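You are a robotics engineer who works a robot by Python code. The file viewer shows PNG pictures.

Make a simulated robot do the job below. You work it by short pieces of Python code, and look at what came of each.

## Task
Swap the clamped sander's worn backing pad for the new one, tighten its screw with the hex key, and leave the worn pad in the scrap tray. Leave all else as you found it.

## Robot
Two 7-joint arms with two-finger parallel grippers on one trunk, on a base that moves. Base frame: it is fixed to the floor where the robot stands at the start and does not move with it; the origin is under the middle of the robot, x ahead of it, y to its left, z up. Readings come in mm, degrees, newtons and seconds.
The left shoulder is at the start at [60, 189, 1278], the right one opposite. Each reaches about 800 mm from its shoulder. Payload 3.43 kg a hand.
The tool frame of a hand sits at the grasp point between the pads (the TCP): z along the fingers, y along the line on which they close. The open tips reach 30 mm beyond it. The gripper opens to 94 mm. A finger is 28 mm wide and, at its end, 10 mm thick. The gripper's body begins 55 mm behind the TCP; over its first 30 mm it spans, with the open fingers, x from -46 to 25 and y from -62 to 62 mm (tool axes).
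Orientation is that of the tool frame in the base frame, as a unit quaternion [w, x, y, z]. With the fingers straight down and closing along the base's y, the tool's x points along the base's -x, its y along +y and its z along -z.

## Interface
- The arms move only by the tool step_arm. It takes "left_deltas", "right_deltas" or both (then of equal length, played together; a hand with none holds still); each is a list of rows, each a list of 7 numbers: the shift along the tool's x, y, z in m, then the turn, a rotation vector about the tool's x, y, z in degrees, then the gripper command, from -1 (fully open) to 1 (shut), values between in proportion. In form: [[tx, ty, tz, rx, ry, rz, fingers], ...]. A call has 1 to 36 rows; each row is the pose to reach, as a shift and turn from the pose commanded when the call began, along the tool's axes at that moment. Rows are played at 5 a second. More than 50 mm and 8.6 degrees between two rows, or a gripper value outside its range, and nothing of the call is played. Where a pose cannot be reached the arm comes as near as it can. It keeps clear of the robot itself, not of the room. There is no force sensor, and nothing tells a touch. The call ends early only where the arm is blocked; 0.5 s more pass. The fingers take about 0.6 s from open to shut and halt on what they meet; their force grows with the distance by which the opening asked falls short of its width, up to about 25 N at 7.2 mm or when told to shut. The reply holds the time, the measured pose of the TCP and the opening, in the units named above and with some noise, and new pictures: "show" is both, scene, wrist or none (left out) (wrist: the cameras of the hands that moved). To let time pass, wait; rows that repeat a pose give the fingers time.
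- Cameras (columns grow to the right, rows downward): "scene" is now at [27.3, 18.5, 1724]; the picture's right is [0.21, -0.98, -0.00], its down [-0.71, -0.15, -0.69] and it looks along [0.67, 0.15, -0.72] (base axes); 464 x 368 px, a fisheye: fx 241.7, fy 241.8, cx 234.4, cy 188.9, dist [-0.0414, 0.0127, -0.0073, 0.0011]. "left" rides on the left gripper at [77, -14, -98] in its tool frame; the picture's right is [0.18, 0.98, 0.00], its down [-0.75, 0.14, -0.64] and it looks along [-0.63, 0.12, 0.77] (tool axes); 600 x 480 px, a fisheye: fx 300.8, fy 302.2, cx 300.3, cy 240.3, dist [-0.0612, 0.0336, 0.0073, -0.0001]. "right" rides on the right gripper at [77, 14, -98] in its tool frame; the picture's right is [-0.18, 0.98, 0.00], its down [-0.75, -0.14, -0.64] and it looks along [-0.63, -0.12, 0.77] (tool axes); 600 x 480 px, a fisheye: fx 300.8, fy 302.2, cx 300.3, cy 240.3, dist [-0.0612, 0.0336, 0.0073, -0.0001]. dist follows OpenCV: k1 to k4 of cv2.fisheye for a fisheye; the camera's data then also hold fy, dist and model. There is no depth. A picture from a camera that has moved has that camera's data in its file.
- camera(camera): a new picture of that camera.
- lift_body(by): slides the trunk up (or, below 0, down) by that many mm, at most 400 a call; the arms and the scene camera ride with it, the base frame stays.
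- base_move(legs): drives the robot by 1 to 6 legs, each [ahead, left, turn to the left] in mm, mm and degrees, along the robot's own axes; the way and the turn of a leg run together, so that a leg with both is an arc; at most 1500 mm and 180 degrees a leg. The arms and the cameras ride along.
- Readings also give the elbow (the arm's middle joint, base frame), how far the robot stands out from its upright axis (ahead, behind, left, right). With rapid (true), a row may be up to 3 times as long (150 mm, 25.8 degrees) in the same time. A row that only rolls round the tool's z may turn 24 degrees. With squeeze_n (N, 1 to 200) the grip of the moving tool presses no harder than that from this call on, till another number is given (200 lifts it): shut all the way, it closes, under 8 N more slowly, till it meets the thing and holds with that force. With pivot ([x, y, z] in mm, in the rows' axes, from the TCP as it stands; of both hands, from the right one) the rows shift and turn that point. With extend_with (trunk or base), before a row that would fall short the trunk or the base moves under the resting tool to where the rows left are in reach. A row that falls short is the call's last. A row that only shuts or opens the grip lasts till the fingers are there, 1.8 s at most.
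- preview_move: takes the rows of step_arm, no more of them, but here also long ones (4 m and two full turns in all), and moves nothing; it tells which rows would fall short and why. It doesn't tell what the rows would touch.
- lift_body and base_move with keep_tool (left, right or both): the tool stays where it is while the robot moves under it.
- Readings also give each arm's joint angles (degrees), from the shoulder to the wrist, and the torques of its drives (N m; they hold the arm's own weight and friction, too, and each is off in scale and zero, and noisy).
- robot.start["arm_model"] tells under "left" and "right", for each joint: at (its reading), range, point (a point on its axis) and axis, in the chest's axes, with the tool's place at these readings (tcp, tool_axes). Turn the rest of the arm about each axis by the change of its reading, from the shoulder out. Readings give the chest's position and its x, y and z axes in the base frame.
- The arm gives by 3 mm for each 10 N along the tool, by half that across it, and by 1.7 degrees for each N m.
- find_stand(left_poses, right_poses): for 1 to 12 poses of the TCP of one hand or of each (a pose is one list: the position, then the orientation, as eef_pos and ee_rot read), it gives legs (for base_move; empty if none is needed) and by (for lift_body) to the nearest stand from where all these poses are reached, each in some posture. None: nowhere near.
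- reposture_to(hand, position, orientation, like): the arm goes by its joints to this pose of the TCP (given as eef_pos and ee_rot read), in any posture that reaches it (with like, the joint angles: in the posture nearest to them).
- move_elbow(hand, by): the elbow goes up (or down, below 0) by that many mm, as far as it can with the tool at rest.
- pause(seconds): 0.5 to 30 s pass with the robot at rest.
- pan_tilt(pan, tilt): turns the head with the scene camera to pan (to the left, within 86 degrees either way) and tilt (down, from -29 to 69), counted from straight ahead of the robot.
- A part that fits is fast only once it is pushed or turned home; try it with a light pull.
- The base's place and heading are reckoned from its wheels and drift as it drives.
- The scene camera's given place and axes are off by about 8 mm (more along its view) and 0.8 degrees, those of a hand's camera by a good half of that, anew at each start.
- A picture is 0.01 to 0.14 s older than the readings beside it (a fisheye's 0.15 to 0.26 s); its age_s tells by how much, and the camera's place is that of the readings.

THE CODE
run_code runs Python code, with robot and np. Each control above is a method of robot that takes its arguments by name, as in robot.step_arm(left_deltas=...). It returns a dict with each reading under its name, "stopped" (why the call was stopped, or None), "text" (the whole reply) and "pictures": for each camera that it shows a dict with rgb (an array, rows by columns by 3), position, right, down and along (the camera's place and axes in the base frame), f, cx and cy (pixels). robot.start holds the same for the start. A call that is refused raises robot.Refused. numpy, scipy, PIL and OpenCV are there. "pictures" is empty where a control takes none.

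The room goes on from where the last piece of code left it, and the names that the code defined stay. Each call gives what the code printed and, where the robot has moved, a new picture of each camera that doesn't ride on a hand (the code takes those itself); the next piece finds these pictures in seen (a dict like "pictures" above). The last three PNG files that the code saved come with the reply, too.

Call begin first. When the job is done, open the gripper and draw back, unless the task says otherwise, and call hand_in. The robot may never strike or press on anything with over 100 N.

Request:
begin()

```text
The code runs in /workdir/runs/start0.
t: 0.0
left_eef_pos: [388.2, 146.3, 1155.2]
left_ee_rot: [0.001, 0.0, 1.0, 0.001]
left_grip_width: 93.9
left_joint angles: [-7.6, 12.0, 16.6, 114.6, 0.1, 36.7, 7.5]
left_joint torques: [-0.53, -9.64, -6.86, -3.09, 0.05, 0.05, -0.18]
left_elbow: [198.7, 169.0, 1558.5]
right_eef_pos: [310.8, -163.4, 1106.3]
right_ee_rot: [-0.001, 0.0, 1.0, 0.0]
right_grip_width: 94.1
right_joint angles: [-6.1, 0.6, 32.8, 124.8, 0.0, 21.8, 6.1]
right_joint torques: [0.21, -6.45, -6.93, -2.42, -0.09, 0.03, -0.03]
right_elbow: [177.5, -175.4, 1551.3]
trunk travel left (down, up): [-850.0, 140.0]
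robot x, y, heading: [-2.1, 1.0, -0.0]
stands out: [435.0, 230.0, 262.0, 261.0]
chest position: [1.1, -0.4, 1276.3]
chest axes: [[1.0, 0.0, -0.0011], [0.0, 1.0, 0.0], [0.0011, 0.0, 1.0]]
head pan, tilt: [12.3, 46.3]
at 0 s; pictures: scene
```

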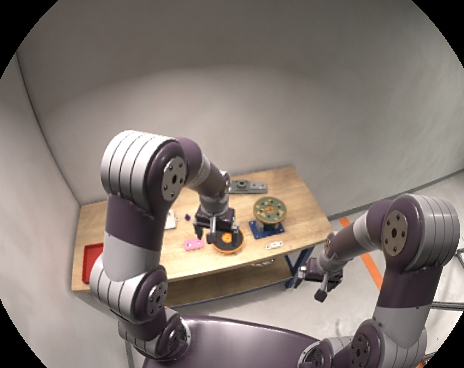

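```python
from PIL import Image
import cv2, json
print(robot.start.keys())
print(robot.start['arm_model'])
def save(p,name,scale=1):
    im=Image.fromarray(p['rgb'])
    if scale!=1: im=im.resize((int(im.width*scale),int(im.height*scale)),Image.LANCZOS)
    im.save(name)
P={}
for c in ['scene','left','right']:
    r=robot.camera(camera=c)
    P[c]=r['pictures'][c]
    print({k:v for k,v in P[c].items() if k!='rgb'})
save(P['scene'],'s.png',3);save(P['left'],'l.png',2);save(P['right'],'r.png',2)
print(r['text'])
```

```text
dict_keys(['stopped', 'text', 't', 'left_eef_pos', 'left_ee_rot', 'left_grip_width', 'left_joint angles', 'left_joint torques', 'left_elbow', 'right_eef_pos', 'right_ee_rot', 'right_grip_width', 'right_joint angles', 'right_joint torques', 'right_elbow', 'trunk travel left (down, up)', 'robot x, y, heading', 'stands out', 'chest position', 'chest axes', 'head pan, tilt', 'pictures', 'arm_model'])
{'left': {'at': [-7.56, 11.97, 16.64, 114.59, 0.06, 36.75, 7.51], 'range': [[-129.0, 129.0], [-18.0, 155.0], [-26.0, 95.0], [2.0, 147.0], [-164.0, 164.0], [-115.0, 55.0], [-172.0, 172.0]], 'point': [[58.7, 188.9, -99.5], [58.6, 188.9, 0.5], [91.1, 184.6, 155.8], [196.5, 170.5, 278.7], [275.5, 160.1, 230.2], [384.9, 145.6, 83.1], [385.0, 145.5, 13.1]], 'axis': [[-0.0011, 0.0, 1.0], [0.1316, 0.9913, 0.0001], [0.1316, 0.9913, 0.0001], [0.1316, 0.9913, 0.0001], [-0.5947, 0.0789, 0.8001], [0.1309, 0.9914, -0.0005], [-0.0019, 0.0008, 1.0]], 'slides': [False, False, False, False, False, False, False], 'tcp': [385.3, 145.4, -121.9], 'tool_axes': [[-1.0, 0.0002, -0.0019], [0.0002, 1.0, -0.0008], [0.0019, -0.0008, -1.0]]}, 'right': {'at': [-6.08, 0.58, 32.8, 124.82, -0.03, 21.8, 6.1], 'range': [[-129.0, 129.0], [-18.0, 155.0], [-26.0, 95.0], [2.0, 147.0], [-164.0, 164.0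], [-115.0, 55.0], [-172.0, 172.0]], 'point': [[58.7, -188.8, -99.5], [58.6, -188.8, 0.5], [60.1, -188.6, 159.2], [175.6, -176.3, 272.8], [239.7, -169.5, 205.4], [307.8, -162.2, 34.7], [307.9, -162.3, -35.3]], 'axis': [[0.0011, 0.0, -1.0], [-0.1059, 0.9944, -0.0002], [-0.1059, 0.9944, -0.0002], [-0.1059, 0.9944, -0.0002], [0.3704, 0.0393, -0.928], [-0.1063, 0.9943, -0.0003], [0.0012, -0.0002, -1.0]], 'slides': [False, False, False, False, False, False, False], 'tcp': [308.0, -162.3, -170.3], 'tool_axes': [[-1.0, 0.0, -0.0012], [0.0, 1.0, -0.0002], [0.0012, -0.0002, -1.0]]}}
{'position': array([  27.3,   18.5, 1724. ]), 'right': array([ 2.130e-01, -9.771e-01, -3.000e-04]), 'down': array([-0.7076, -0.1541, -0.6896]), 'along': array([ 0.6737,  0.1471, -0.7242]), 'f': 241.7, 'cx': 234.4, 'cy': 188.9, 'fy': 241.8, 'dist': array([-0.0414,  0.0127, -0.0073,  0.0011]), 'model': 'fisheye', 'age_s': 0.175}
{'position': array([ 312.5,  130.4, 1253.1]), 'right': array([-0.1832,  0.983 , -0.0013]), 'down': array([0.7536, 0.1413, 0.642 ]), 'along': array([ 0.6314,  0.1165, -0.7666]), 'f': 300.8, 'cx': 300.3, 'cy': 240.3, 'fy': 302.2, 'dist': array([-0.0612,  0.0336,  0.0073, -0.0001]), 'model': 'fisheye', 'age_s': 0.222}
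{'position': array([ 234.8, -149.2, 1203. ]), 'right': array([1.836e-01, 9.830e-01, 2.000e-04]), 'down': array([ 0.7552, -0.1412,  0.6401]), 'along': array([ 0.6293, -0.1174, -0.7683]), 'f': 300.8, 'cx': 300.3, 'cy': 240.3, 'fy': 302.2, 'dist': array([-0.0612,  0.0336,  0.0073, -0.0001]), 'model': 'fisheye', 'age_s': 0.223}
taken
at 0 s; pictures: s.png, l.png, r.png
```

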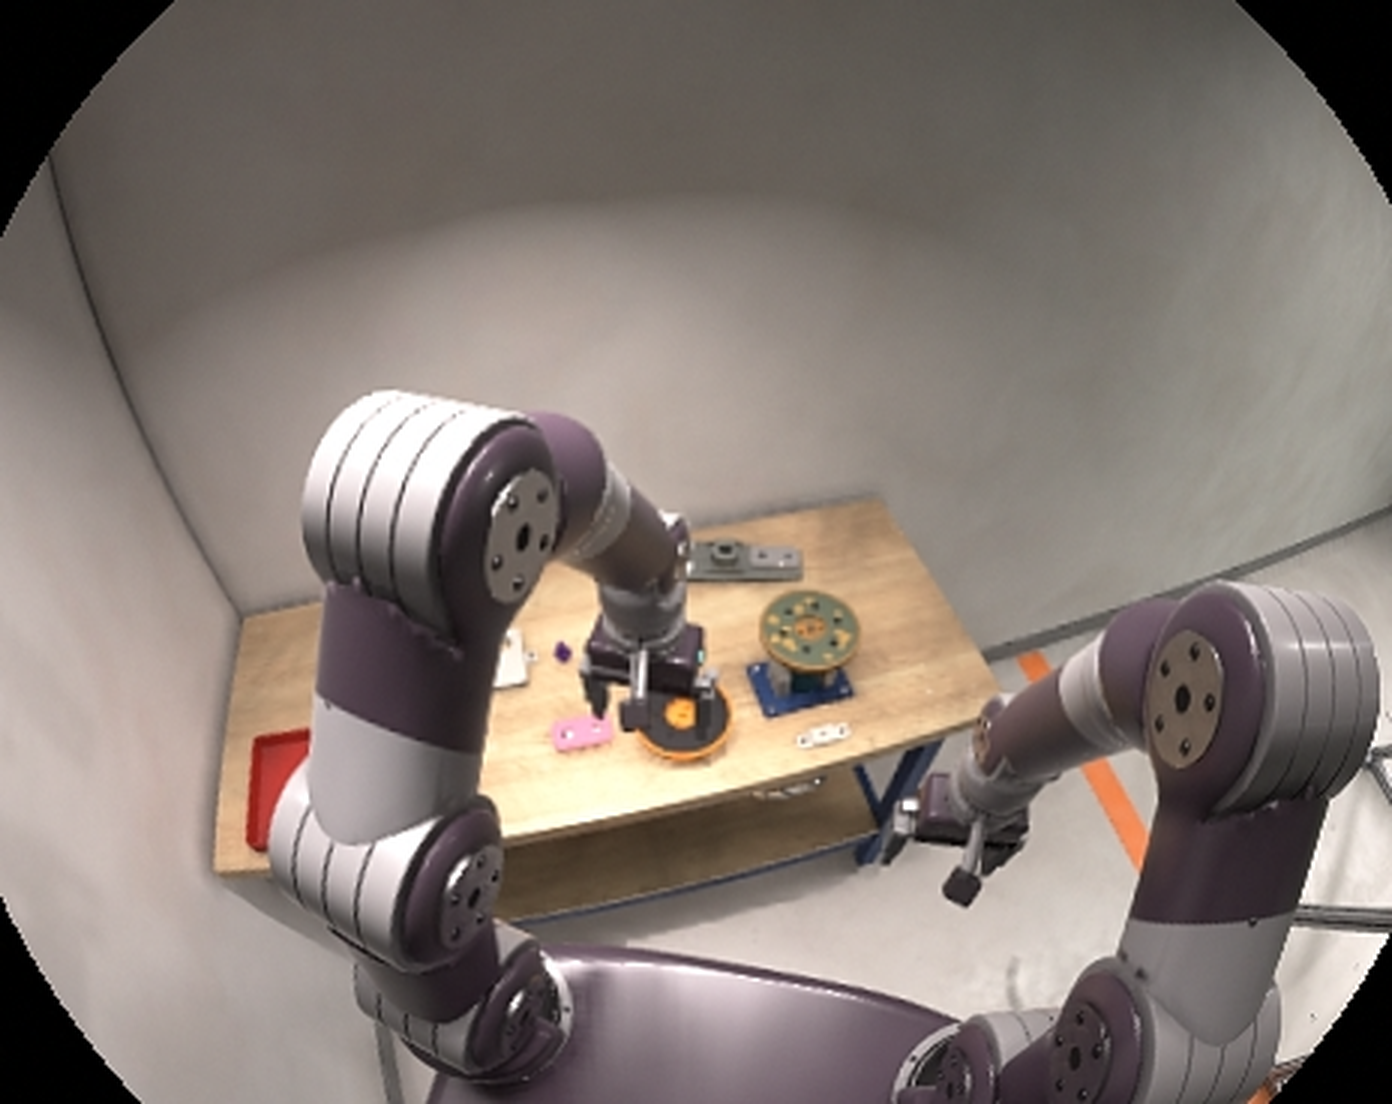

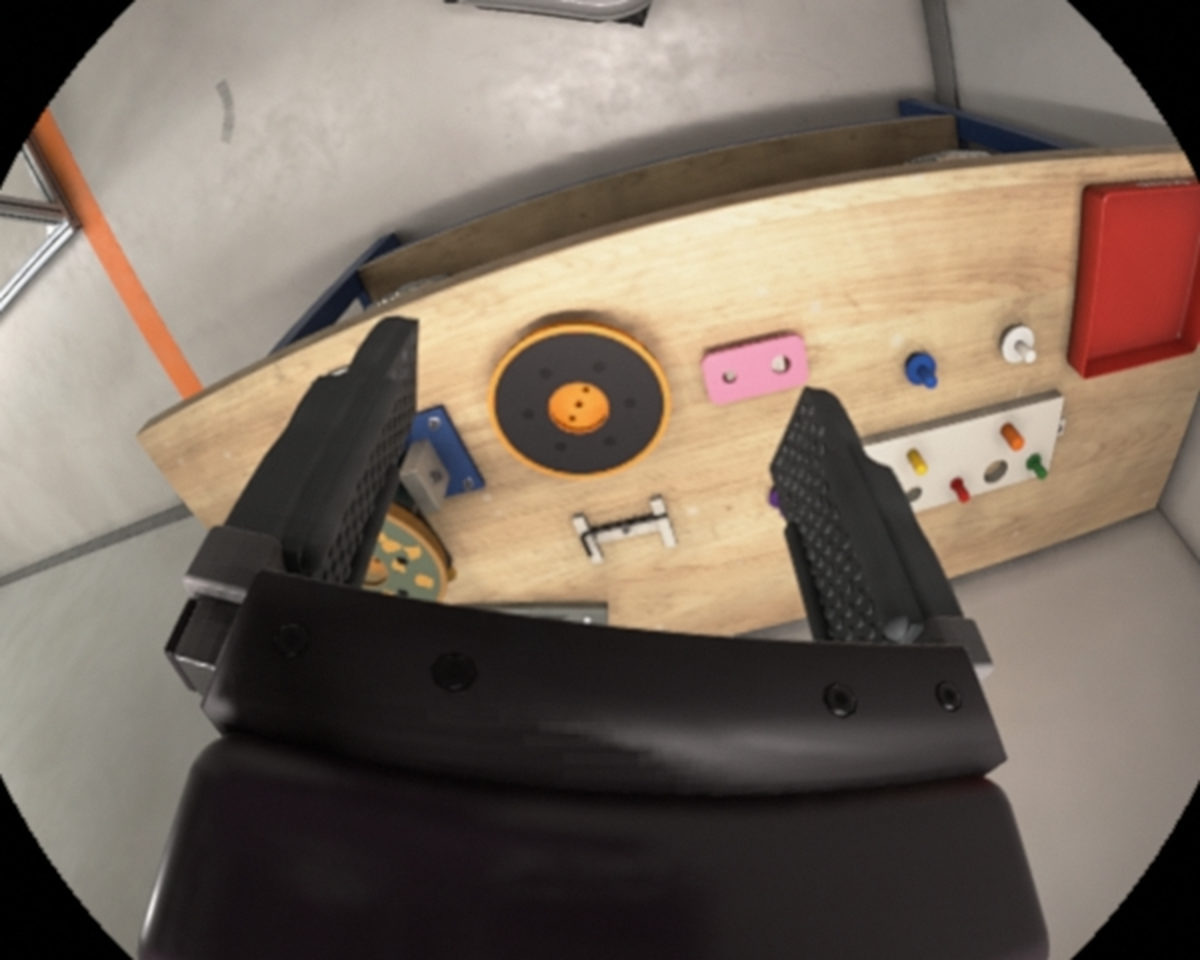

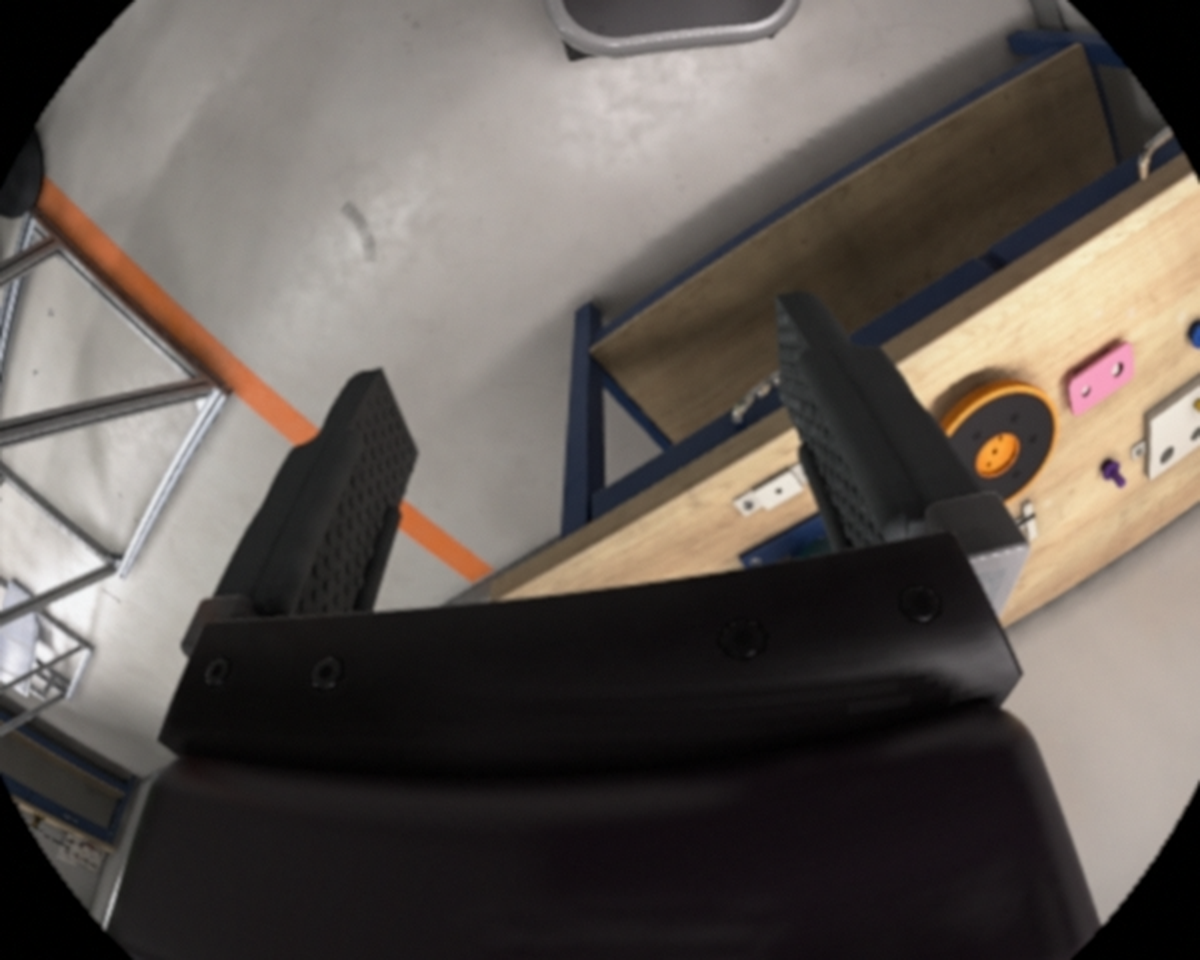

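```python
from scipy.spatial.transform import Rotation as Rot
def ray(p,u,v):
    x=(u-p['cx'])/p['f']; y=(v-p['cy'])/p['fy']
    rd=np.hypot(x,y); k=p['dist']; th=rd
    for i in range(20):
        f=th*(1+k[0]*th**2+k[1]*th**4+k[2]*th**6+k[3]*th**8)-rd
        df=1+3*k[0]*th**2+5*k[1]*th**4+7*k[2]*th**6+9*k[3]*th**8
        th-=f/df
    s=np.sin(th)/max(rd,1e-9)
    d=x*s*np.array(p['right'])+y*s*np.array(p['down'])+np.cos(th)*np.array(p['along'])
    return np.array(p['position'],float),d/np.linalg.norm(d)
def proj(p,X):
    X=np.asarray(X,float); d=X-np.array(p['position'])
    x=d@np.array(p['right']); y=d@np.array(p['down']); z=d@np.array(p['along'])
    r=np.hypot(x,y); th=np.arctan2(r,z); k=p['dist']
    rd=th*(1+k[0]*th**2+k[1]*th**4+k[2]*th**6+k[3]*th**8)
    s=rd/np.maximum(r,1e-9)
    return np.stack([p['cx']+p['f']*x*s,p['cy']+p['fy']*y*s],-1)
def onz(p,u,v,z):
    o,d=ray(p,u,v); return o+d*(z-o[2])/d[2]
def tri(*obs):
    A=np.zeros((3,3));b=np.zeros(3);rs=[]
    for p,u,v in obs:
        o,d=ray(p,u,v);M=np.eye(3)-np.outer(d,d);A+=M;b+=M@o;rs.append((o,M))
    X=np.linalg.solve(A,b)
    return X.round(1),[round(float(np.linalg.norm(M@(X-o))),1) for o,M in rs]
S,L,R_=P['scene'],P['left'],P['right']
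print('new pad',tri((S,683/3,712/3),(L,579/2,404/2),(R_,995/2,451/2)))
print('pink',tri((S,568/3,734/3),(L,780/2,364/2),(R_,1118/2,369/2)))
print('purple',tri((S,563/3,650/3),(R_,1110/2,467/2)))
print('corner',tri((S,1005/3,715/3),(L,140/2,433/2)))
print('worn',tri((S,810/3,628/3),(L,370/2,572/2)))
```

```text
new pad (array([577.5, 164.6, 826.2]), [6.3, 7.0, 1.2])
pink (array([512.4, 326.9, 808.4]), [6.4, 8.0, 1.9])
purple (array([658. , 388.6, 798.2]), [0.6, 0.6])
corner (array([ 672.8, -319. ,  824.8]), [15.2, 15.2])
worn (array([657.1,  13. , 969.6]), [8.7, 8.7])
at 0 s; pictures: none, as the robot has not moved
```

```python
def topview(p,z,x0,x1,y0,y1,res=1.0):
    xs=np.arange(x1,x0,-res); ys=np.arange(y1,y0,-res)
    X,Y=np.meshgrid(xs,ys,indexing='ij')
    uv=proj(p,np.stack([X,Y,np.full_like(X,z)],-1)).astype(np.float32)
    return cv2.remap(p['rgb'],uv[...,0],uv[...,1],cv2.INTER_CUBIC)
def grid(im,x0,x1,y0,y1,res,step):
    im=im.copy()
    for x in np.arange(np.ceil(x0/step)*step,x1,step):
        r=int(round((x1-x)/res)); cv2.line(im,(0,r),(8,r),(0,255,255),1); cv2.putText(im,str(int(x)),(10,r+4),0,0.4,(0,255,255),1)
        for y in np.arange(np.ceil(y0/step)*step,y1,step):
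            c=int(round((y1-y)/res)); cv2.drawMarker(im,(c,r),(0,255,255),0,5,1)
    for y in np.arange(np.ceil(y0/step)*step,y1,step):
        c=int(round((y1-y)/res)); cv2.putText(im,str(int(y)),(c-12,12),0,0.4,(0,255,255),1)
    return im
def tv(p,z,x0,x1,y0,y1,res,step,name):
    Image.fromarray(grid(topview(p,z,x0,x1,y0,y1,res),x0,x1,y0,y1,res,step)).save(name)
tv(L,805,100,1100,-400,1100,1.25,100,'a.png')
tv(S,805,100,1100,-400,1100,1.25,100,'b.png')
```

```text
at 0 s; pictures: a.png, b.png
```

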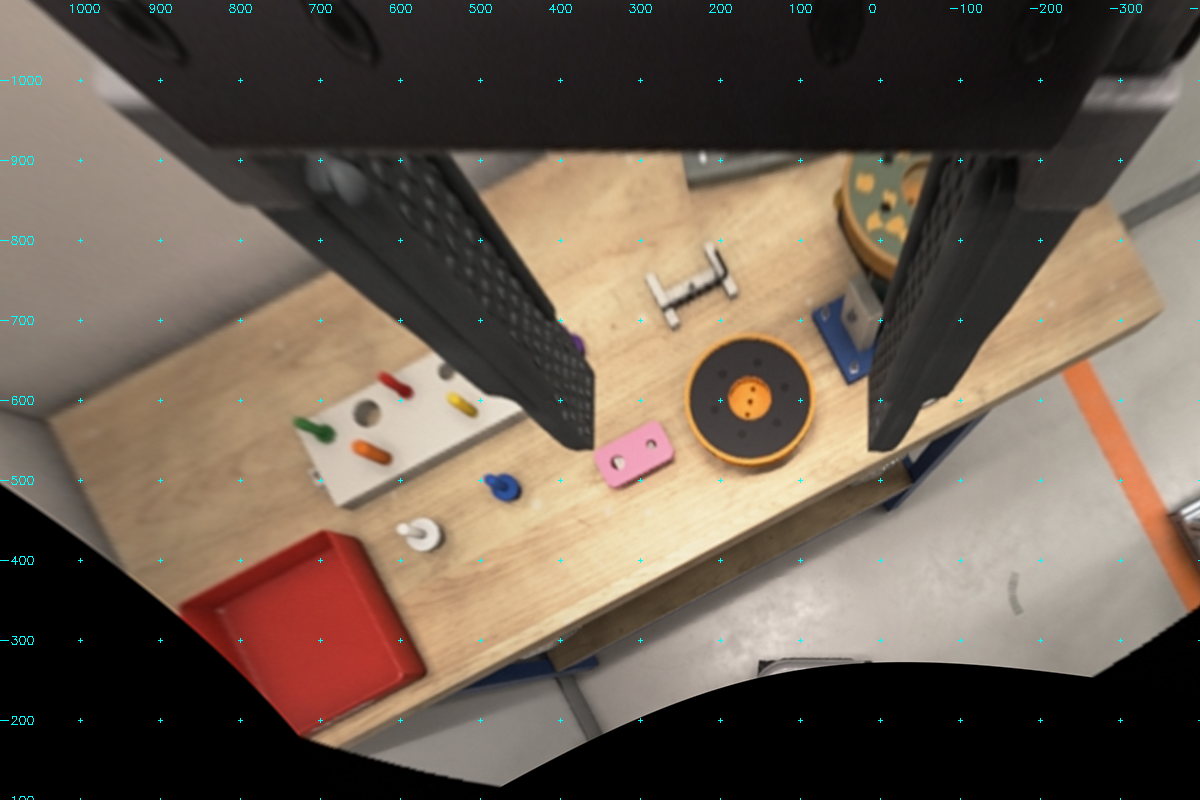

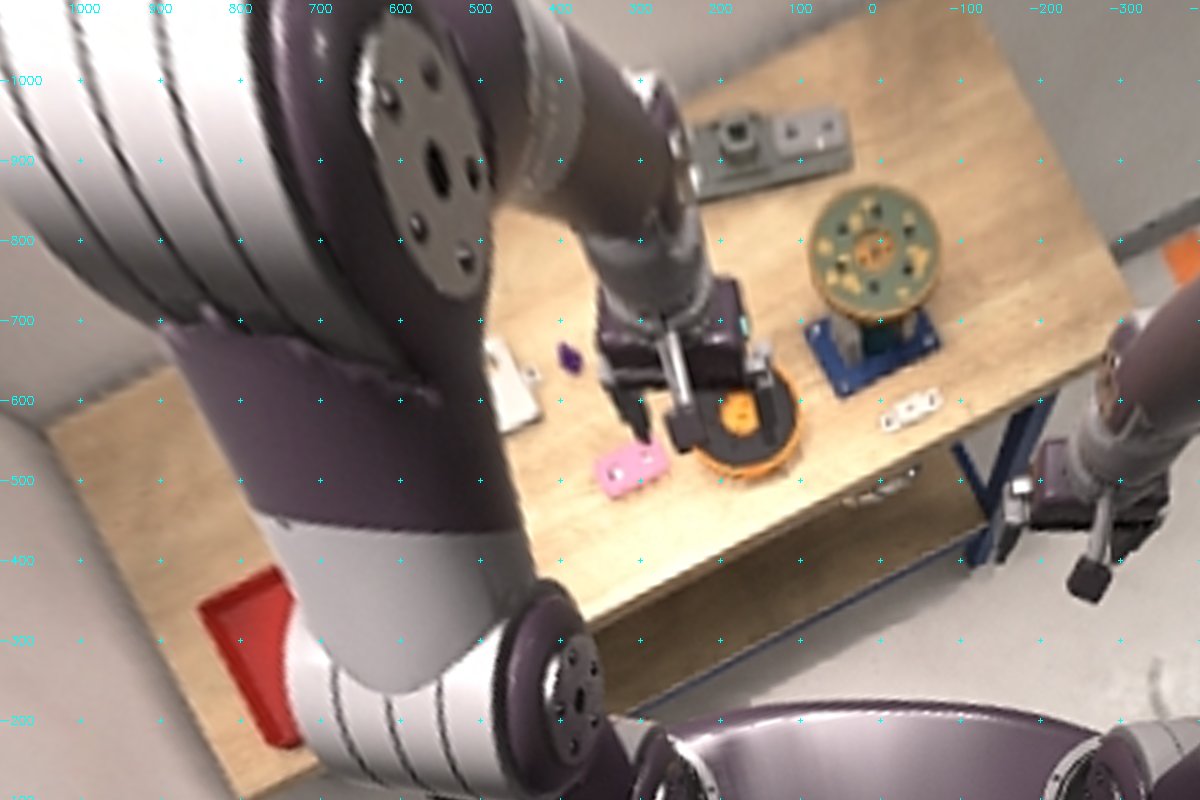

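```python
r=robot.base_move(legs=[[0,0,28],[0,-200,0],[130,0,0]])
print(r['text'])
P={}
for c in ['scene','left','right']:
    r=robot.camera(camera=c)
    P[c]=r['pictures'][c]
save(P['left'],'l.png',2);save(P['right'],'r.png',2)
```

```text
t: 4.4
left_eef_pos: [485.0, 200.1, 1153.1]
left_ee_rot: [-0.002, -0.245, 0.97, 0.0]
left_grip_width: 93.9
left_joint angles: [-7.6, 12.1, 16.6, 114.4, 0.1, 36.9, 7.5]
left_joint torques: [-0.81, -10.22, -6.93, -2.83, 0.08, 0.15, -0.22]
left_elbow: [305.7, 132.4, 1556.9]
right_eef_pos: [562.4, -107.7, 1105.8]
right_ee_rot: [-0.002, -0.245, 0.969, 0.0]
right_grip_width: 94.1
right_joint angles: [-6.1, 0.6, 32.7, 124.7, 0.0, 22.0, 6.1]
right_joint torques: [0.1, -6.78, -7.06, -1.95, -0.09, 0.07, -0.03]
right_elbow: [450.9, -187.3, 1549.4]
trunk travel left (down, up): [-850.0, 140.0]
robot x, y, heading: [209.9, -114.4, 28.2]
stands out: [437.0, 264.0, 262.0, 263.0]
chest position: [213.4, -111.9, 1277.1]
chest axes: [[0.8797, 0.4755, -0.0026], [-0.4755, 0.8797, 0.0], [0.0023, 0.0013, 1.0]]
head pan, tilt: [12.3, 46.3]
at 4 s; pictures: scene, l.png, r.png
```

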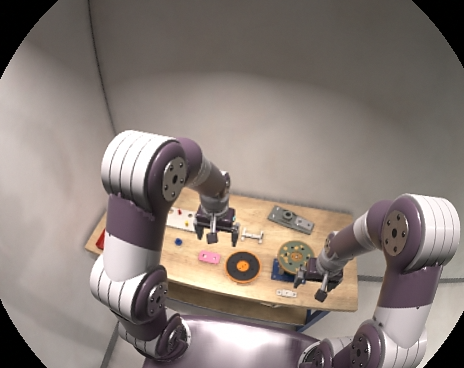

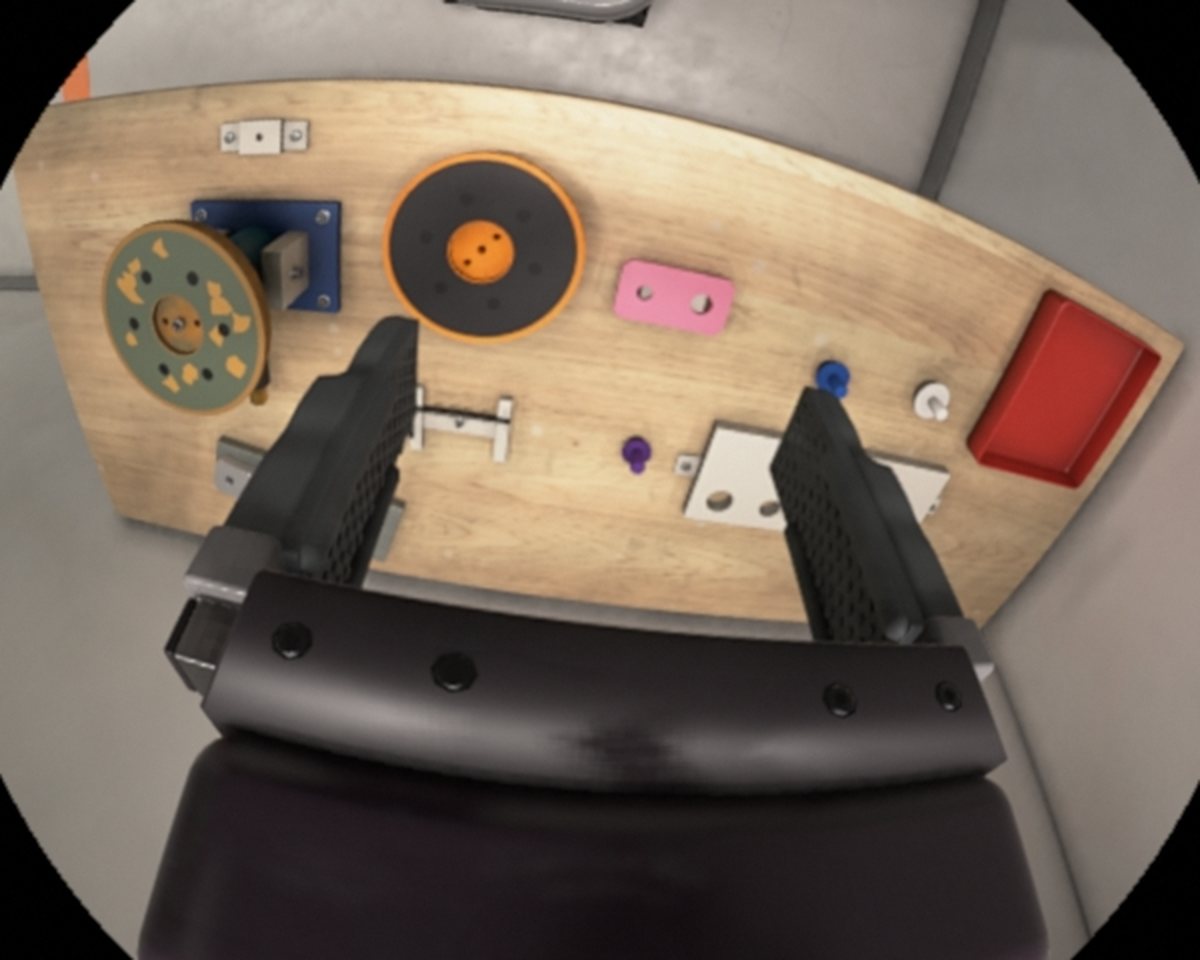

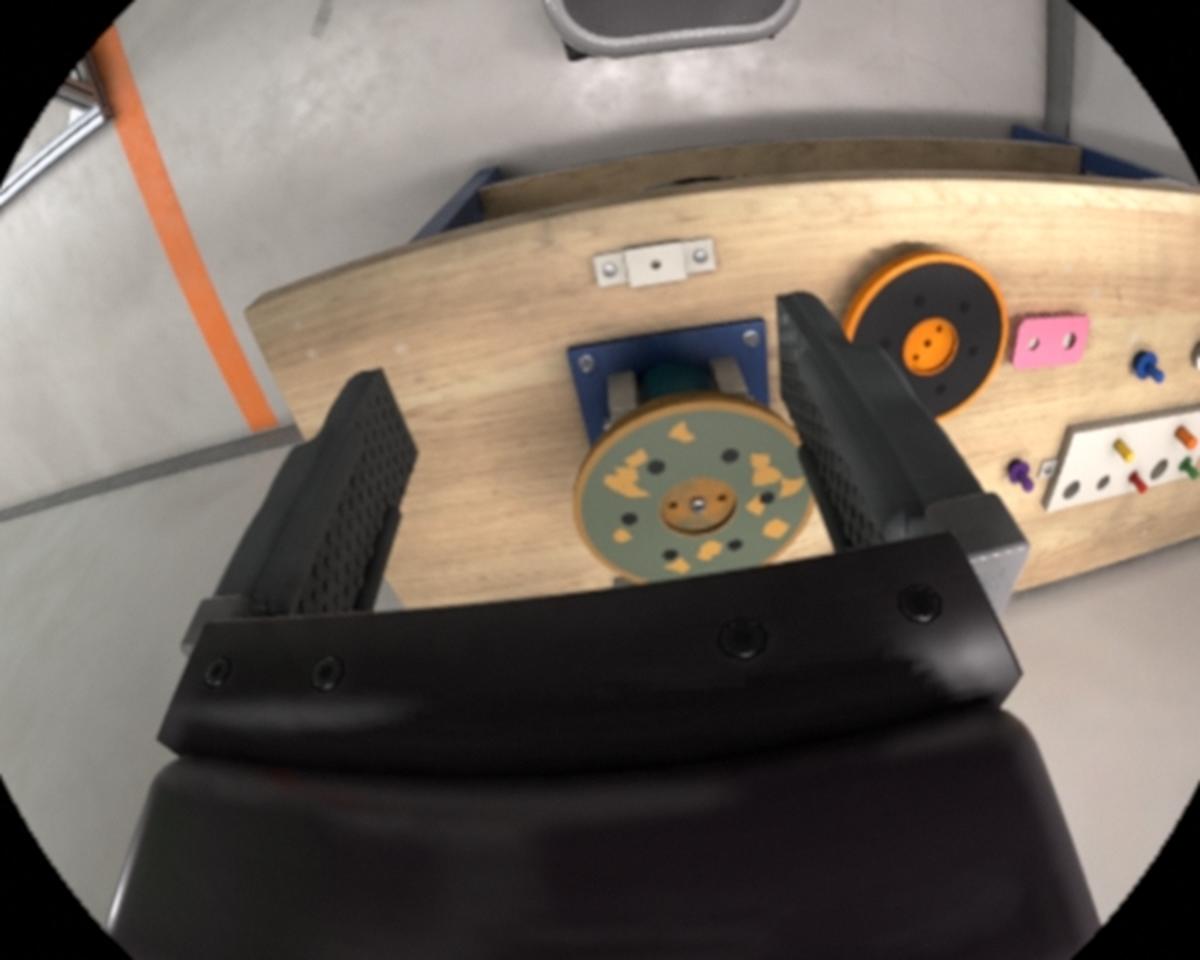

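```python
H0=np.radians(28.2); O0=np.array([209.9,-114.4,0.]); RB=Rot.from_euler('z',H0).as_matrix()
def toB(p): return RB.T@(np.array(p,float)-O0)
def toW(p): return RB@np.array(p,float)+O0
def q2R(q): return Rot.from_quat([q[1],q[2],q[3],q[0]]).as_matrix()
def R2q(R):
    q=Rot.from_matrix(R).as_quat(); return [float(q[3]),float(q[0]),float(q[1]),float(q[2])]
def picB(p):
    q=dict(p); q['position']=toB(p['position'])
    for k in ['right','down','along']:
        v=RB.T@np.array(p[k]); q[k]=v/np.linalg.norm(v)
    return q
ST={}
def upd(r):
    for k,v in r.items():
        if k not in('pictures','text'): ST[k]=v
    return r
upd(robot.pause(seconds=0.5))
def pose(h): return toB(ST[h+'_eef_pos']), RB.T@q2R(ST[h+'_ee_rot'])
IM={}
def cam(c,name=None,scale=2,key=None):
    r=robot.camera(camera=c); p=picB(r['pictures'][c])
    if c!='scene': p['tcp']=pose(c)
    if name: save(p,name,scale)
    if key: IM[key]=p
    return p
DOWN=np.array([[-1,0,0],[0,1,0],[0,0,-1.]])
def Rz(a): return Rot.from_euler('z',a,degrees=True).as_matrix()
def Ry(a): return Rot.from_euler('y',a,degrees=True).as_matrix()
def Rx(a): return Rot.from_euler('x',a,degrees=True).as_matrix()
GR={'left':-1.,'right':-1.}
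def g_of(w): return float(np.clip(1-2*w/94.,-1,1))
def show(h):
    p,R=pose(h)
    print(h,'pos',p.round(1),'z',R[:,2].round(3),'y',R[:,1].round(3),'w',ST[h+'_grip_width'],'q',ST[h+'_joint angles'],'t',ST['t'])
def rows_to(h,p,R,g=None,v=30,w=7,start=None):
    p0,R0=start if start is not None else pose(h)
    if p is None:p=p0
    if R is None:R=R0
    d=R0.T@(np.array(p,float)-p0); rv=Rot.from_matrix(R0.T@R).as_rotvec(degrees=True)
    n=int(max(1,np.ceil(np.linalg.norm(d)/v),np.ceil(np.linalg.norm(rv)/w)))
    g=GR[h] if g is None else g
    return [[*(d*i/n/1000),*(rv*i/n),g] for i in range(1,n+1)]
def step(h,rows,**kw):
    rows=[[float(x) for x in r] for r in rows]
    r=upd(robot.step_arm(**{h+'_deltas':rows},**kw)); GR[h]=rows[-1][6]
    if r['stopped']: print('STOPPED',r['stopped'])
    return r
def go(h,p=None,R=None,g=None,v=30,w=7,quiet=False,**kw):
    p0,R0=pose(h)
    if p is None:p=p0
    if R is None:R=R0
    while True:
        rows=rows_to(h,p,R,g,v,w)
        r=step(h,rows[:36],**kw)
        if len(rows)<=36 or r['stopped']:break
    if not quiet: show(h)
    return r
def prev(h,p,R):
    r=robot.preview_move(**{h+'_deltas':[[float(x) for x in rows_to(h,p,R)[-1]]]}); print(r['text'])
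L=picB(P['left']);R_=picB(P['right']);S=picB(P['scene'])
print('screw',tri((L,179/2,324/2),(R_,698/2,505/2)))
print('newpad',tri((L,481.5/2,249.5/2),(R_,927.5/2,343.5/2)))
print('park',tri((L,259/2,137/2),(R_,656/2,265/2)))
print('plate bolt',tri((L,323/2,216/2),(R_,751/2,338/2)))
print('pink',tri((L,702/2,303/2),(R_,1069/2,341/2)))
show('left');show('right')
for i in range(4):
    upd(robot.pause(seconds=0.5)); print(ST['left_eef_pos'],ST['left_ee_rot'],ST['left_joint torques'])
tv(L,805,250,900,-400,850,1,100,'a.png')
```

```text
screw (array([ 492.9, -134.5,  929.2]), [2.0, 2.0])
newpad (array([460.4,  70.8, 821.6]), [2.7, 2.7])
park (array([ 383.7, -136.2,  796.2]), [1.6, 1.6])
plate bolt (array([452. , -71.9, 797.5]), [1.7, 1.7])
pink (array([480.5, 249.7, 801.5]), [2.8, 2.8])
left pos [ 388.8  146.6 1155.7] z [-0.002  0.    -1.   ] y [-0.003  1.     0.   ] w 93.9 q [-7.6, 12.0, 16.6, 114.5, 0.1, 36.9, 7.5] t 4.9
right pos [ 311.5 -160.8 1106.5] z [-0.002  0.    -1.   ] y [-0.003  1.     0.   ] w 94.1 q [-6.1, 0.6, 32.8, 124.8, 0.0, 21.9, 6.1] t 4.9
[483.0, 198.4, 1155.8] [-0.001, -0.245, 0.97, 0.0] [-0.67, -9.56, -6.99, -3.01, 0.03, 0.05, -0.14]
[483.0, 198.4, 1155.8] [-0.001, -0.245, 0.97, 0.0] [-0.57, -9.53, -6.59, -3.11, 0.0, 0.08, -0.17]
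[483.1, 198.5, 1155.8] [-0.001, -0.245, 0.97, 0.0] [-0.38, -9.75, -6.81, -2.85, 0.01, 0.08, -0.19]
[483.1, 198.5, 1155.8] [-0.001, -0.245, 0.97, 0.0] [-0.53, -9.72, -6.76, -3.19, 0.02, 0.1, -0.16]
at 7 s; pictures: scene, a.png
```

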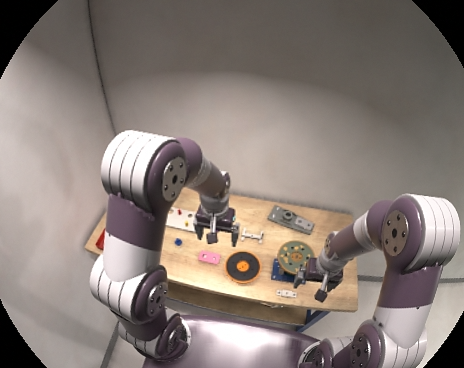

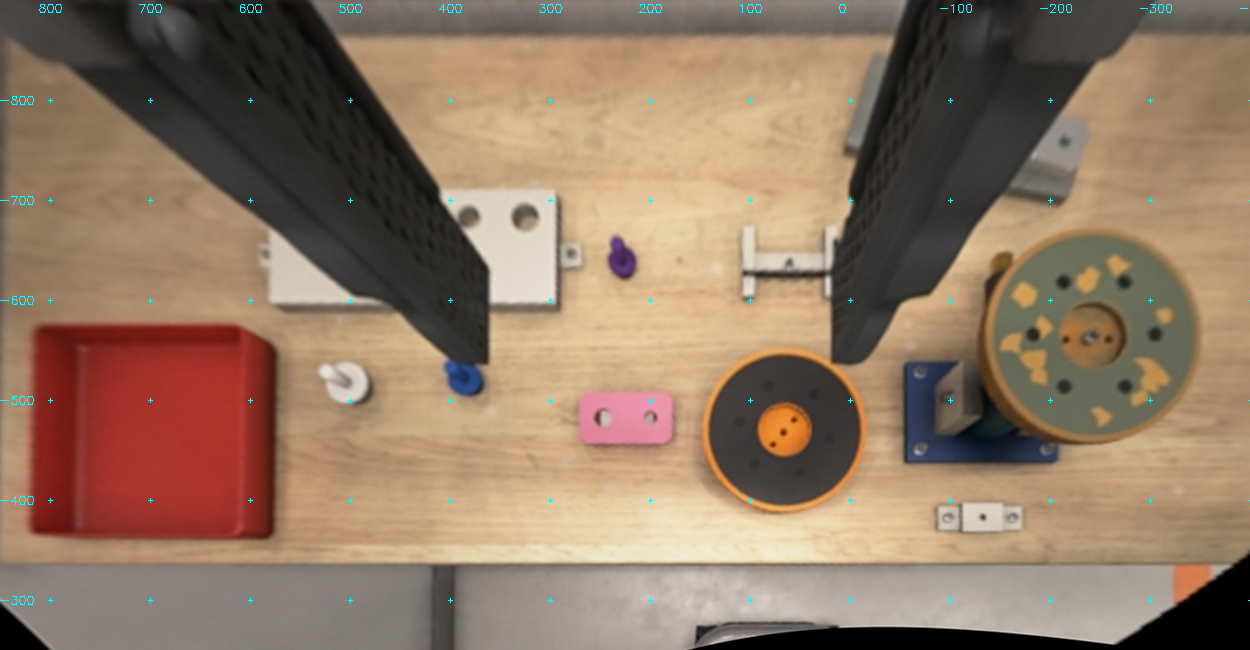

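```python
go('right',[470,-135,1020],DOWN)
go('left',[540,90,1000],DOWN)
IM['r1']=cam('right','r.png');IM['l1']=cam('left','l.png')
print(ST['chest position'])
```

```text
right pos [ 471.1 -134.5 1019. ] z [-0.002  0.    -1.   ] y [-0.003  1.     0.   ] w 94.1 q [-7.2, 35.8, 27.8, 87.7, 0.0, 28.7, 7.2] t 9.3
left pos [539.2  91.8 998.9] z [-0.002  0.    -1.   ] y [-0.003  1.     0.   ] w 93.9 q [-11.9, 55.3, 12.9, 73.2, 0.0, 38.6, 11.9] t 11.4
[212.0, -112.6, 1277.3]
at 11 s; pictures: scene, r.png, l.png
```

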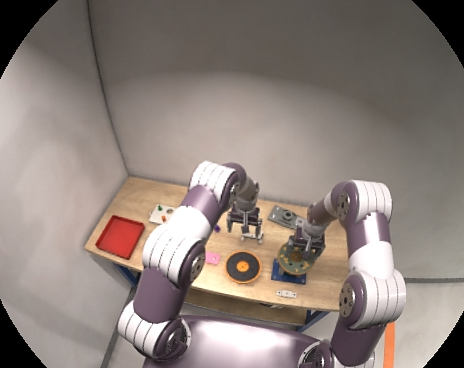

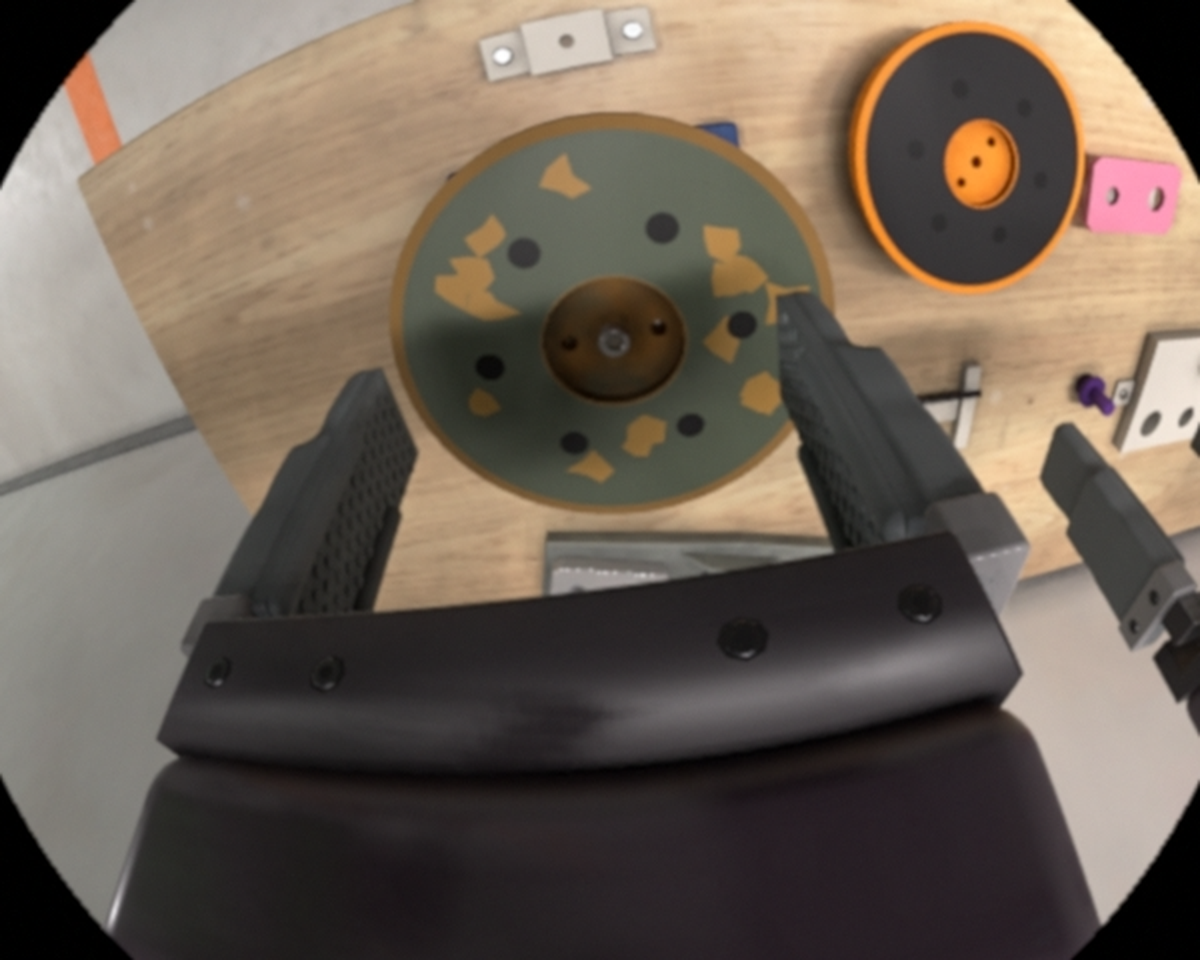

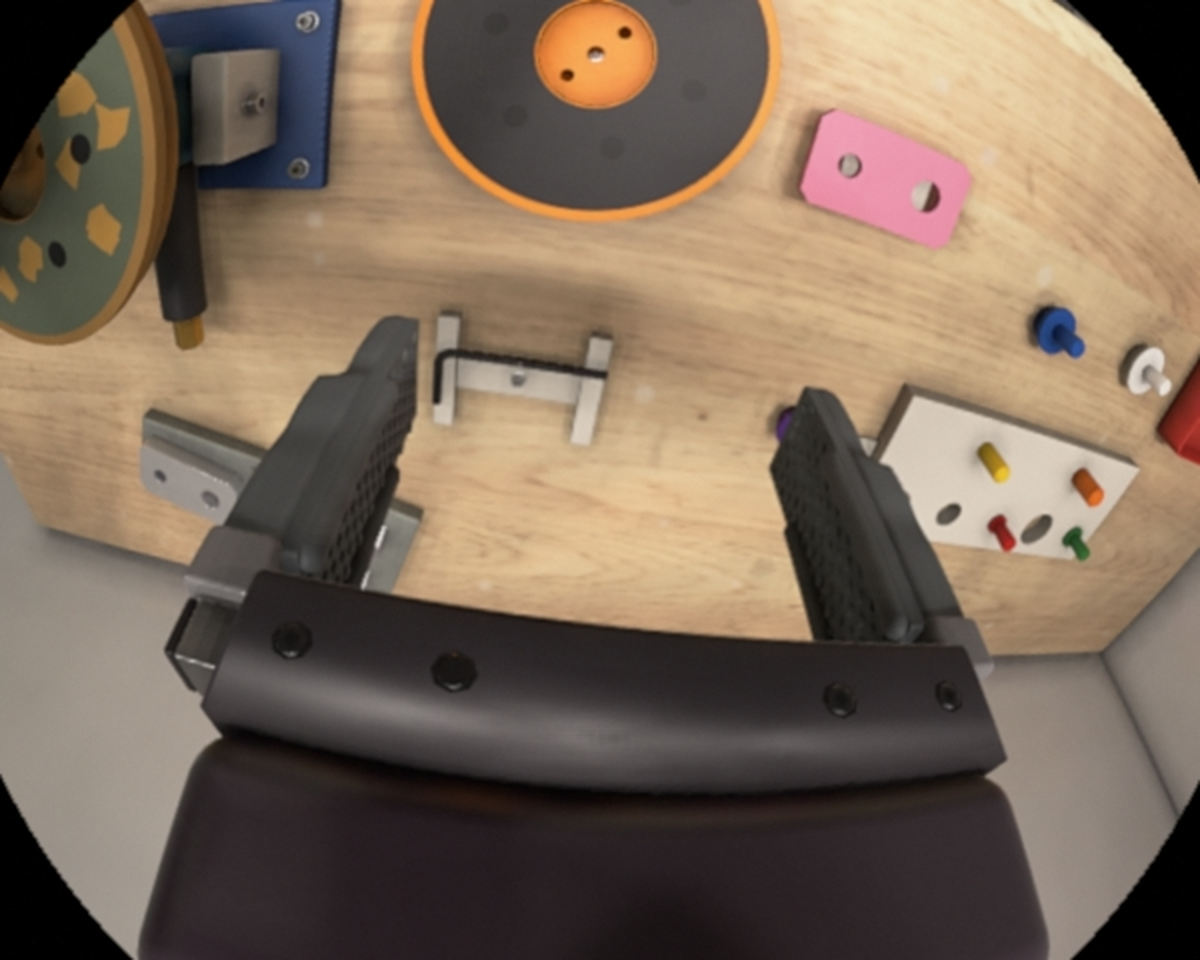

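```python
def crop(p,u,v,h,name=None,sc=8,gain=1.0,gam=1.0,ticks=True):
    u0=int(round(u))-h;v0=int(round(v))-h
    im=np.asarray(p['rgb']).astype(np.float32)
    pad=cv2.copyMakeBorder(im,200,200,200,200,cv2.BORDER_CONSTANT)
    c=pad[v0+200:v0+200+2*h,u0+200:u0+200+2*h]
    c=cv2.resize(c,None,fx=sc,fy=sc,interpolation=cv2.INTER_CUBIC)
    c=(np.clip(c*gain/255,0,1)**gam*255).astype(np.uint8).copy()
    if ticks:
        st=10 if h<=60 else 20
        for a in range(-(-u0//st)*st,u0+2*h,st):
            x=int((a-u0+0.5)*sc); cv2.line(c,(x,0),(x,8),(0,255,255),1); cv2.putText(c,str(a),(x-12,20),0,0.4,(0,255,255),1)
        for a in range(-(-v0//st)*st,v0+2*h,st):
            y=int((a-v0+0.5)*sc); cv2.line(c,(0,y),(8,y),(0,255,255),1); cv2.putText(c,str(a),(10,y+4),0,0.4,(0,255,255),1)
    if name: Image.fromarray(c).save(name)
    return c
def camavg(c,n=4,key=None,name=None):
    ps=[cam(c) for i in range(n)]
    p=dict(ps[-1]); p['rgb']=np.mean([q['rgb'].astype(np.float32) for q in ps],0).round().astype(np.uint8)
    if key: IM[key]=p
    if name: save(p,name,2)
    return p
p=camavg('right',4,'r1'); crop(p,307,170,45,'a.png',10,gam=0.6)
p=camavg('left',4,'l1'); crop(p,260,190,60,'b.png',8)
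print(p['tcp'],p['position'])
```

```text
(array([539.18212237,  91.80614859, 998.9       ]), array([[-9.99994681e-01, -2.62247480e-03, -1.93948261e-03],
       [-2.62341903e-03,  9.99996441e-01,  4.84461181e-04],
       [ 1.93820522e-03,  4.89546680e-04, -9.99998002e-01]])) [ 462.65723758   75.42347458 1099.3       ]
at 11 s; pictures: a.png, b.png
```

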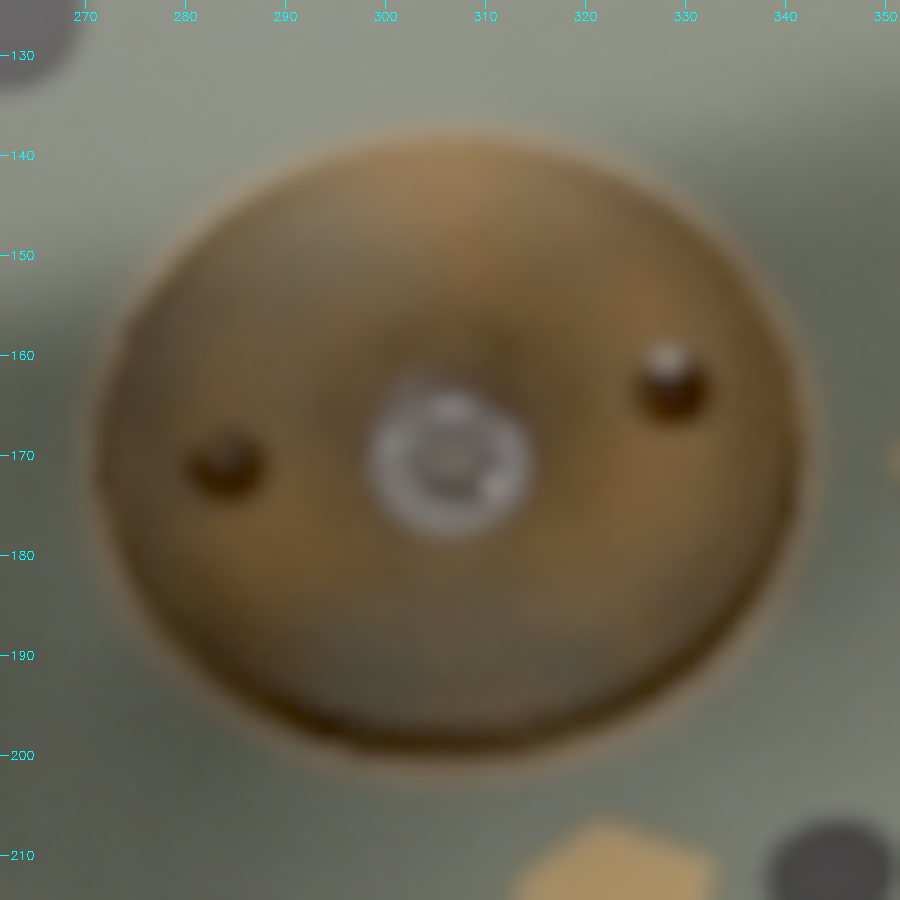

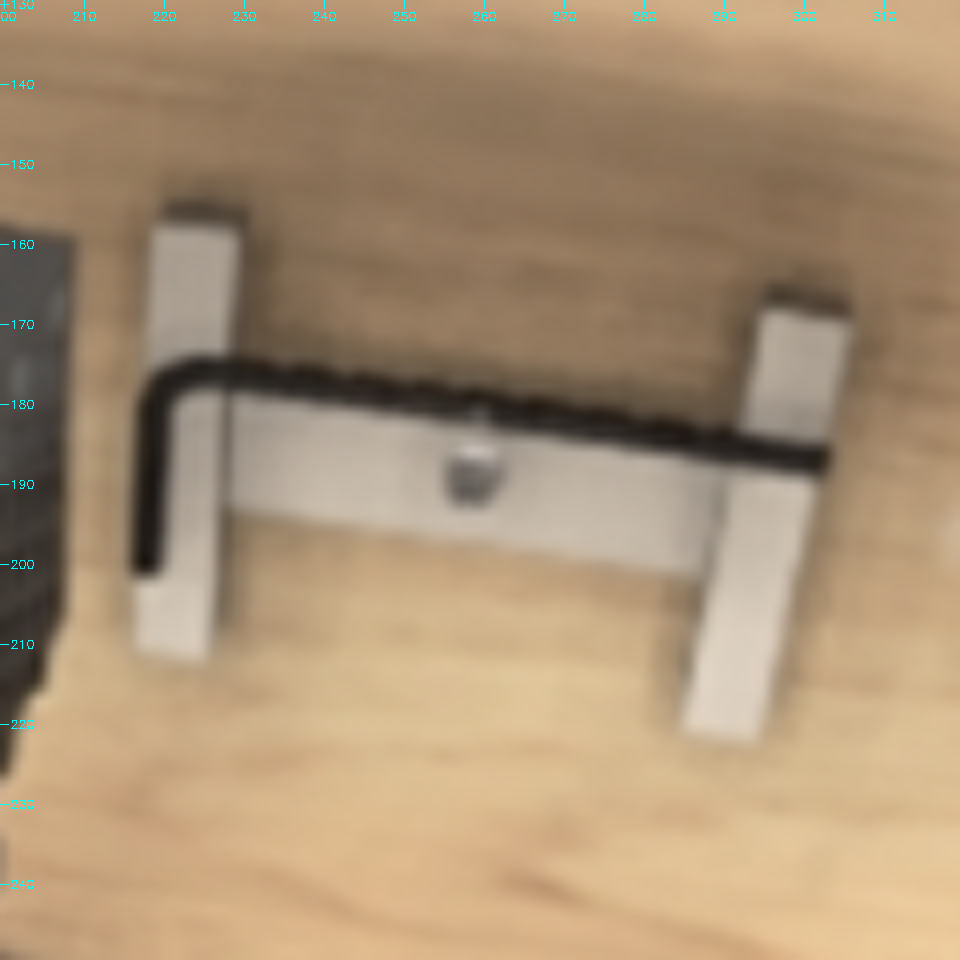

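```python
def snap(c,key=None,name=None,wait=0.6):
    if wait: upd(robot.pause(seconds=wait))
    p=cam(c,name=name,key=key); return p
def lookpose(h,T,yaw,tilt,dist,off=25):
    # tool yaw, tilt (+ = fingers lean forward); target lies 'off' deg from the tool z in the camera
    R=Rz(yaw)@Ry(-tilt)@DOWN
    c=np.array([77,14 if h=='right' else -14,-98.])
    d=np.array([-np.sin(np.radians(off)),-0.06 if h=='right' else 0.06,np.cos(np.radians(off))])
    return np.array(T)-R@(c+d*dist),R
go('left',[400,260,1080],DOWN)
T=[493,-135,930]
views=[(0,0,240),(0,-22,220),(50,0,240),(100,0,240),(-50,0,240),(-100,0,240),(0,20,250)]
for i,(yw,tl,ds) in enumerate(views):
    p,R=lookpose('right',T,yw,tl,ds)
    print(p.round(),(p+30*R[:,2]).round())
    prev('right',p,R)
```

```text
left pos [ 400.1  259.3 1080.1] z [-0.002 -0.001 -1.   ] y [-0.003  1.    -0.001] w 93.9 q [11.3, 21.4, 23.0, 109.5, 0.1, 26.0, -11.4] t 14.2
[ 469. -135. 1050.] [ 469. -135. 1020.]
every row is in reach
[ 516. -136. 1030.] [ 505. -136. 1002.]
right hand would fall short: row 1 (row 1: joint 6 at its end (1 is at the shoulder); short by 16.0 mm and 7.0 degrees; no clear posture reaches the last pose from here; it does with the base 100.0 mm ahead and 0.0 to the left; it does with the tool turned by [14.0, -5.0, -4.0] degrees about the base axes; with extend_with the robot looks for a place from which the rows are in reach)
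[ 477. -153. 1050.] [ 477. -153. 1020.]
every row is in reach
[ 497. -159. 1050.] [ 497. -159. 1020.]
every row is in reach
[ 478. -116. 1050.] [ 478. -116. 1020.]
every row is in reach
[ 498. -111. 1050.] [ 498. -111. 1020.]
every row is in reach
[ 422. -134. 1041.] [ 432. -134. 1013.]
every row is in reach
at 14 s; pictures: scene
```

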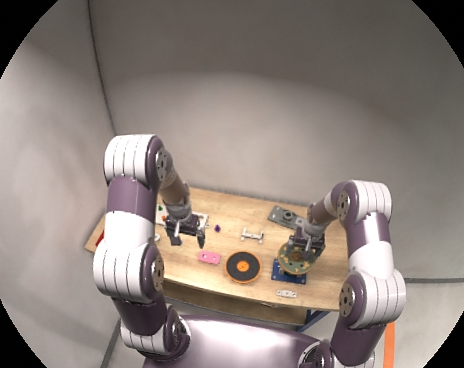

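```python
views=[(0,0,210),(0,-10,210),(-50,0,220),(-100,0,220),(0,20,230),(50,0,220),(100,0,220),(150,0,220)]
RC=[]
for i,(yw,tl,ds) in enumerate(views):
    p,R=lookpose('right',T,yw,tl,ds)
    if i==2: pass
    go('right',p,R,quiet=True); RC.append(snap('right'))
go('right',[470,-135,1030],Rz(60)@DOWN,quiet=True)
for p in ([420,-200,1030],[520,-60,1060],[420,-60,1010],[450,-135,1130]):
    go('right',p,DOWN,quiet=True); RC.append(snap('right'))
show('right')
def sheet(ps,name,cols=4,sc=0.6):
    ims=[cv2.resize(p['rgb'] if isinstance(p,dict) else p,None,fx=sc,fy=sc,interpolation=cv2.INTER_AREA if sc<1 else cv2.INTER_CUBIC) for p in ps]
    while len(ims)%cols: ims.append(np.zeros_like(ims[0]))
    Image.fromarray(np.vstack([np.hstack(ims[i:i+cols]) for i in range(0,len(ims),cols)])).save(name)
sheet(RC,'a.png')
for p in RC:
    t,R=p['tcp']; print((R.T@(p['position']-t)).round(2),(R.T@p['along']).round(4),(R.T@p['right']).round(4))
```

```text
right pos [ 450.4 -133.9 1129.2] z [ 0.002 -0.    -1.   ] y [-0.007  1.    -0.   ] w 94.1 q [-7.7, 17.7, 28.7, 92.9, 0.1, 40.6, 7.5] t 46.7
[ 77.05  11.94 -98.27] [-0.6297 -0.1182  0.7678] [-0.186   0.9826 -0.0013]
[ 77.04  11.86 -97.79] [-0.6335 -0.1196  0.7644] [-1.844e-01  9.829e-01  9.000e-04]
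[ 75.6   14.33 -98.4 ] [-0.632  -0.1167  0.7661] [-0.1858  0.9826 -0.0037]
[ 75.95  13.49 -99.11] [-0.6306 -0.118   0.7671] [-1.849e-01  9.828e-01 -8.000e-04]
[ 77.2   13.56 -97.45] [-0.6315 -0.1164  0.7666] [-0.183   0.9831 -0.0014]
[ 78.16  14.74 -97.09] [-0.6308 -0.1192  0.7667] [-1.849e-01  9.828e-01  6.000e-04]
[ 78.14  13.22 -97.66] [-0.632  -0.1187  0.7658] [-1.855e-01  9.826e-01 -8.000e-04]
[ 78.12  15.11 -98.24] [-0.6312 -0.1152  0.767 ] [-0.1823  0.9832 -0.0023]
[ 76.24  12.02 -97.56] [-0.6297 -0.1169  0.768 ] [-0.1844  0.9829 -0.0015]
[ 77.57  14.09 -96.9 ] [-0.6299 -0.1207  0.7672] [-0.186   0.9825  0.0018]
[ 76.43  14.85 -98.19] [-0.6321 -0.1185  0.7658] [-1.851e-01  9.827e-01 -7.000e-04]
[ 76.09  12.96 -98.15] [-0.6302 -0.1172  0.7675] [-0.1868  0.9824 -0.0035]
at 47 s; pictures: scene, a.png
```

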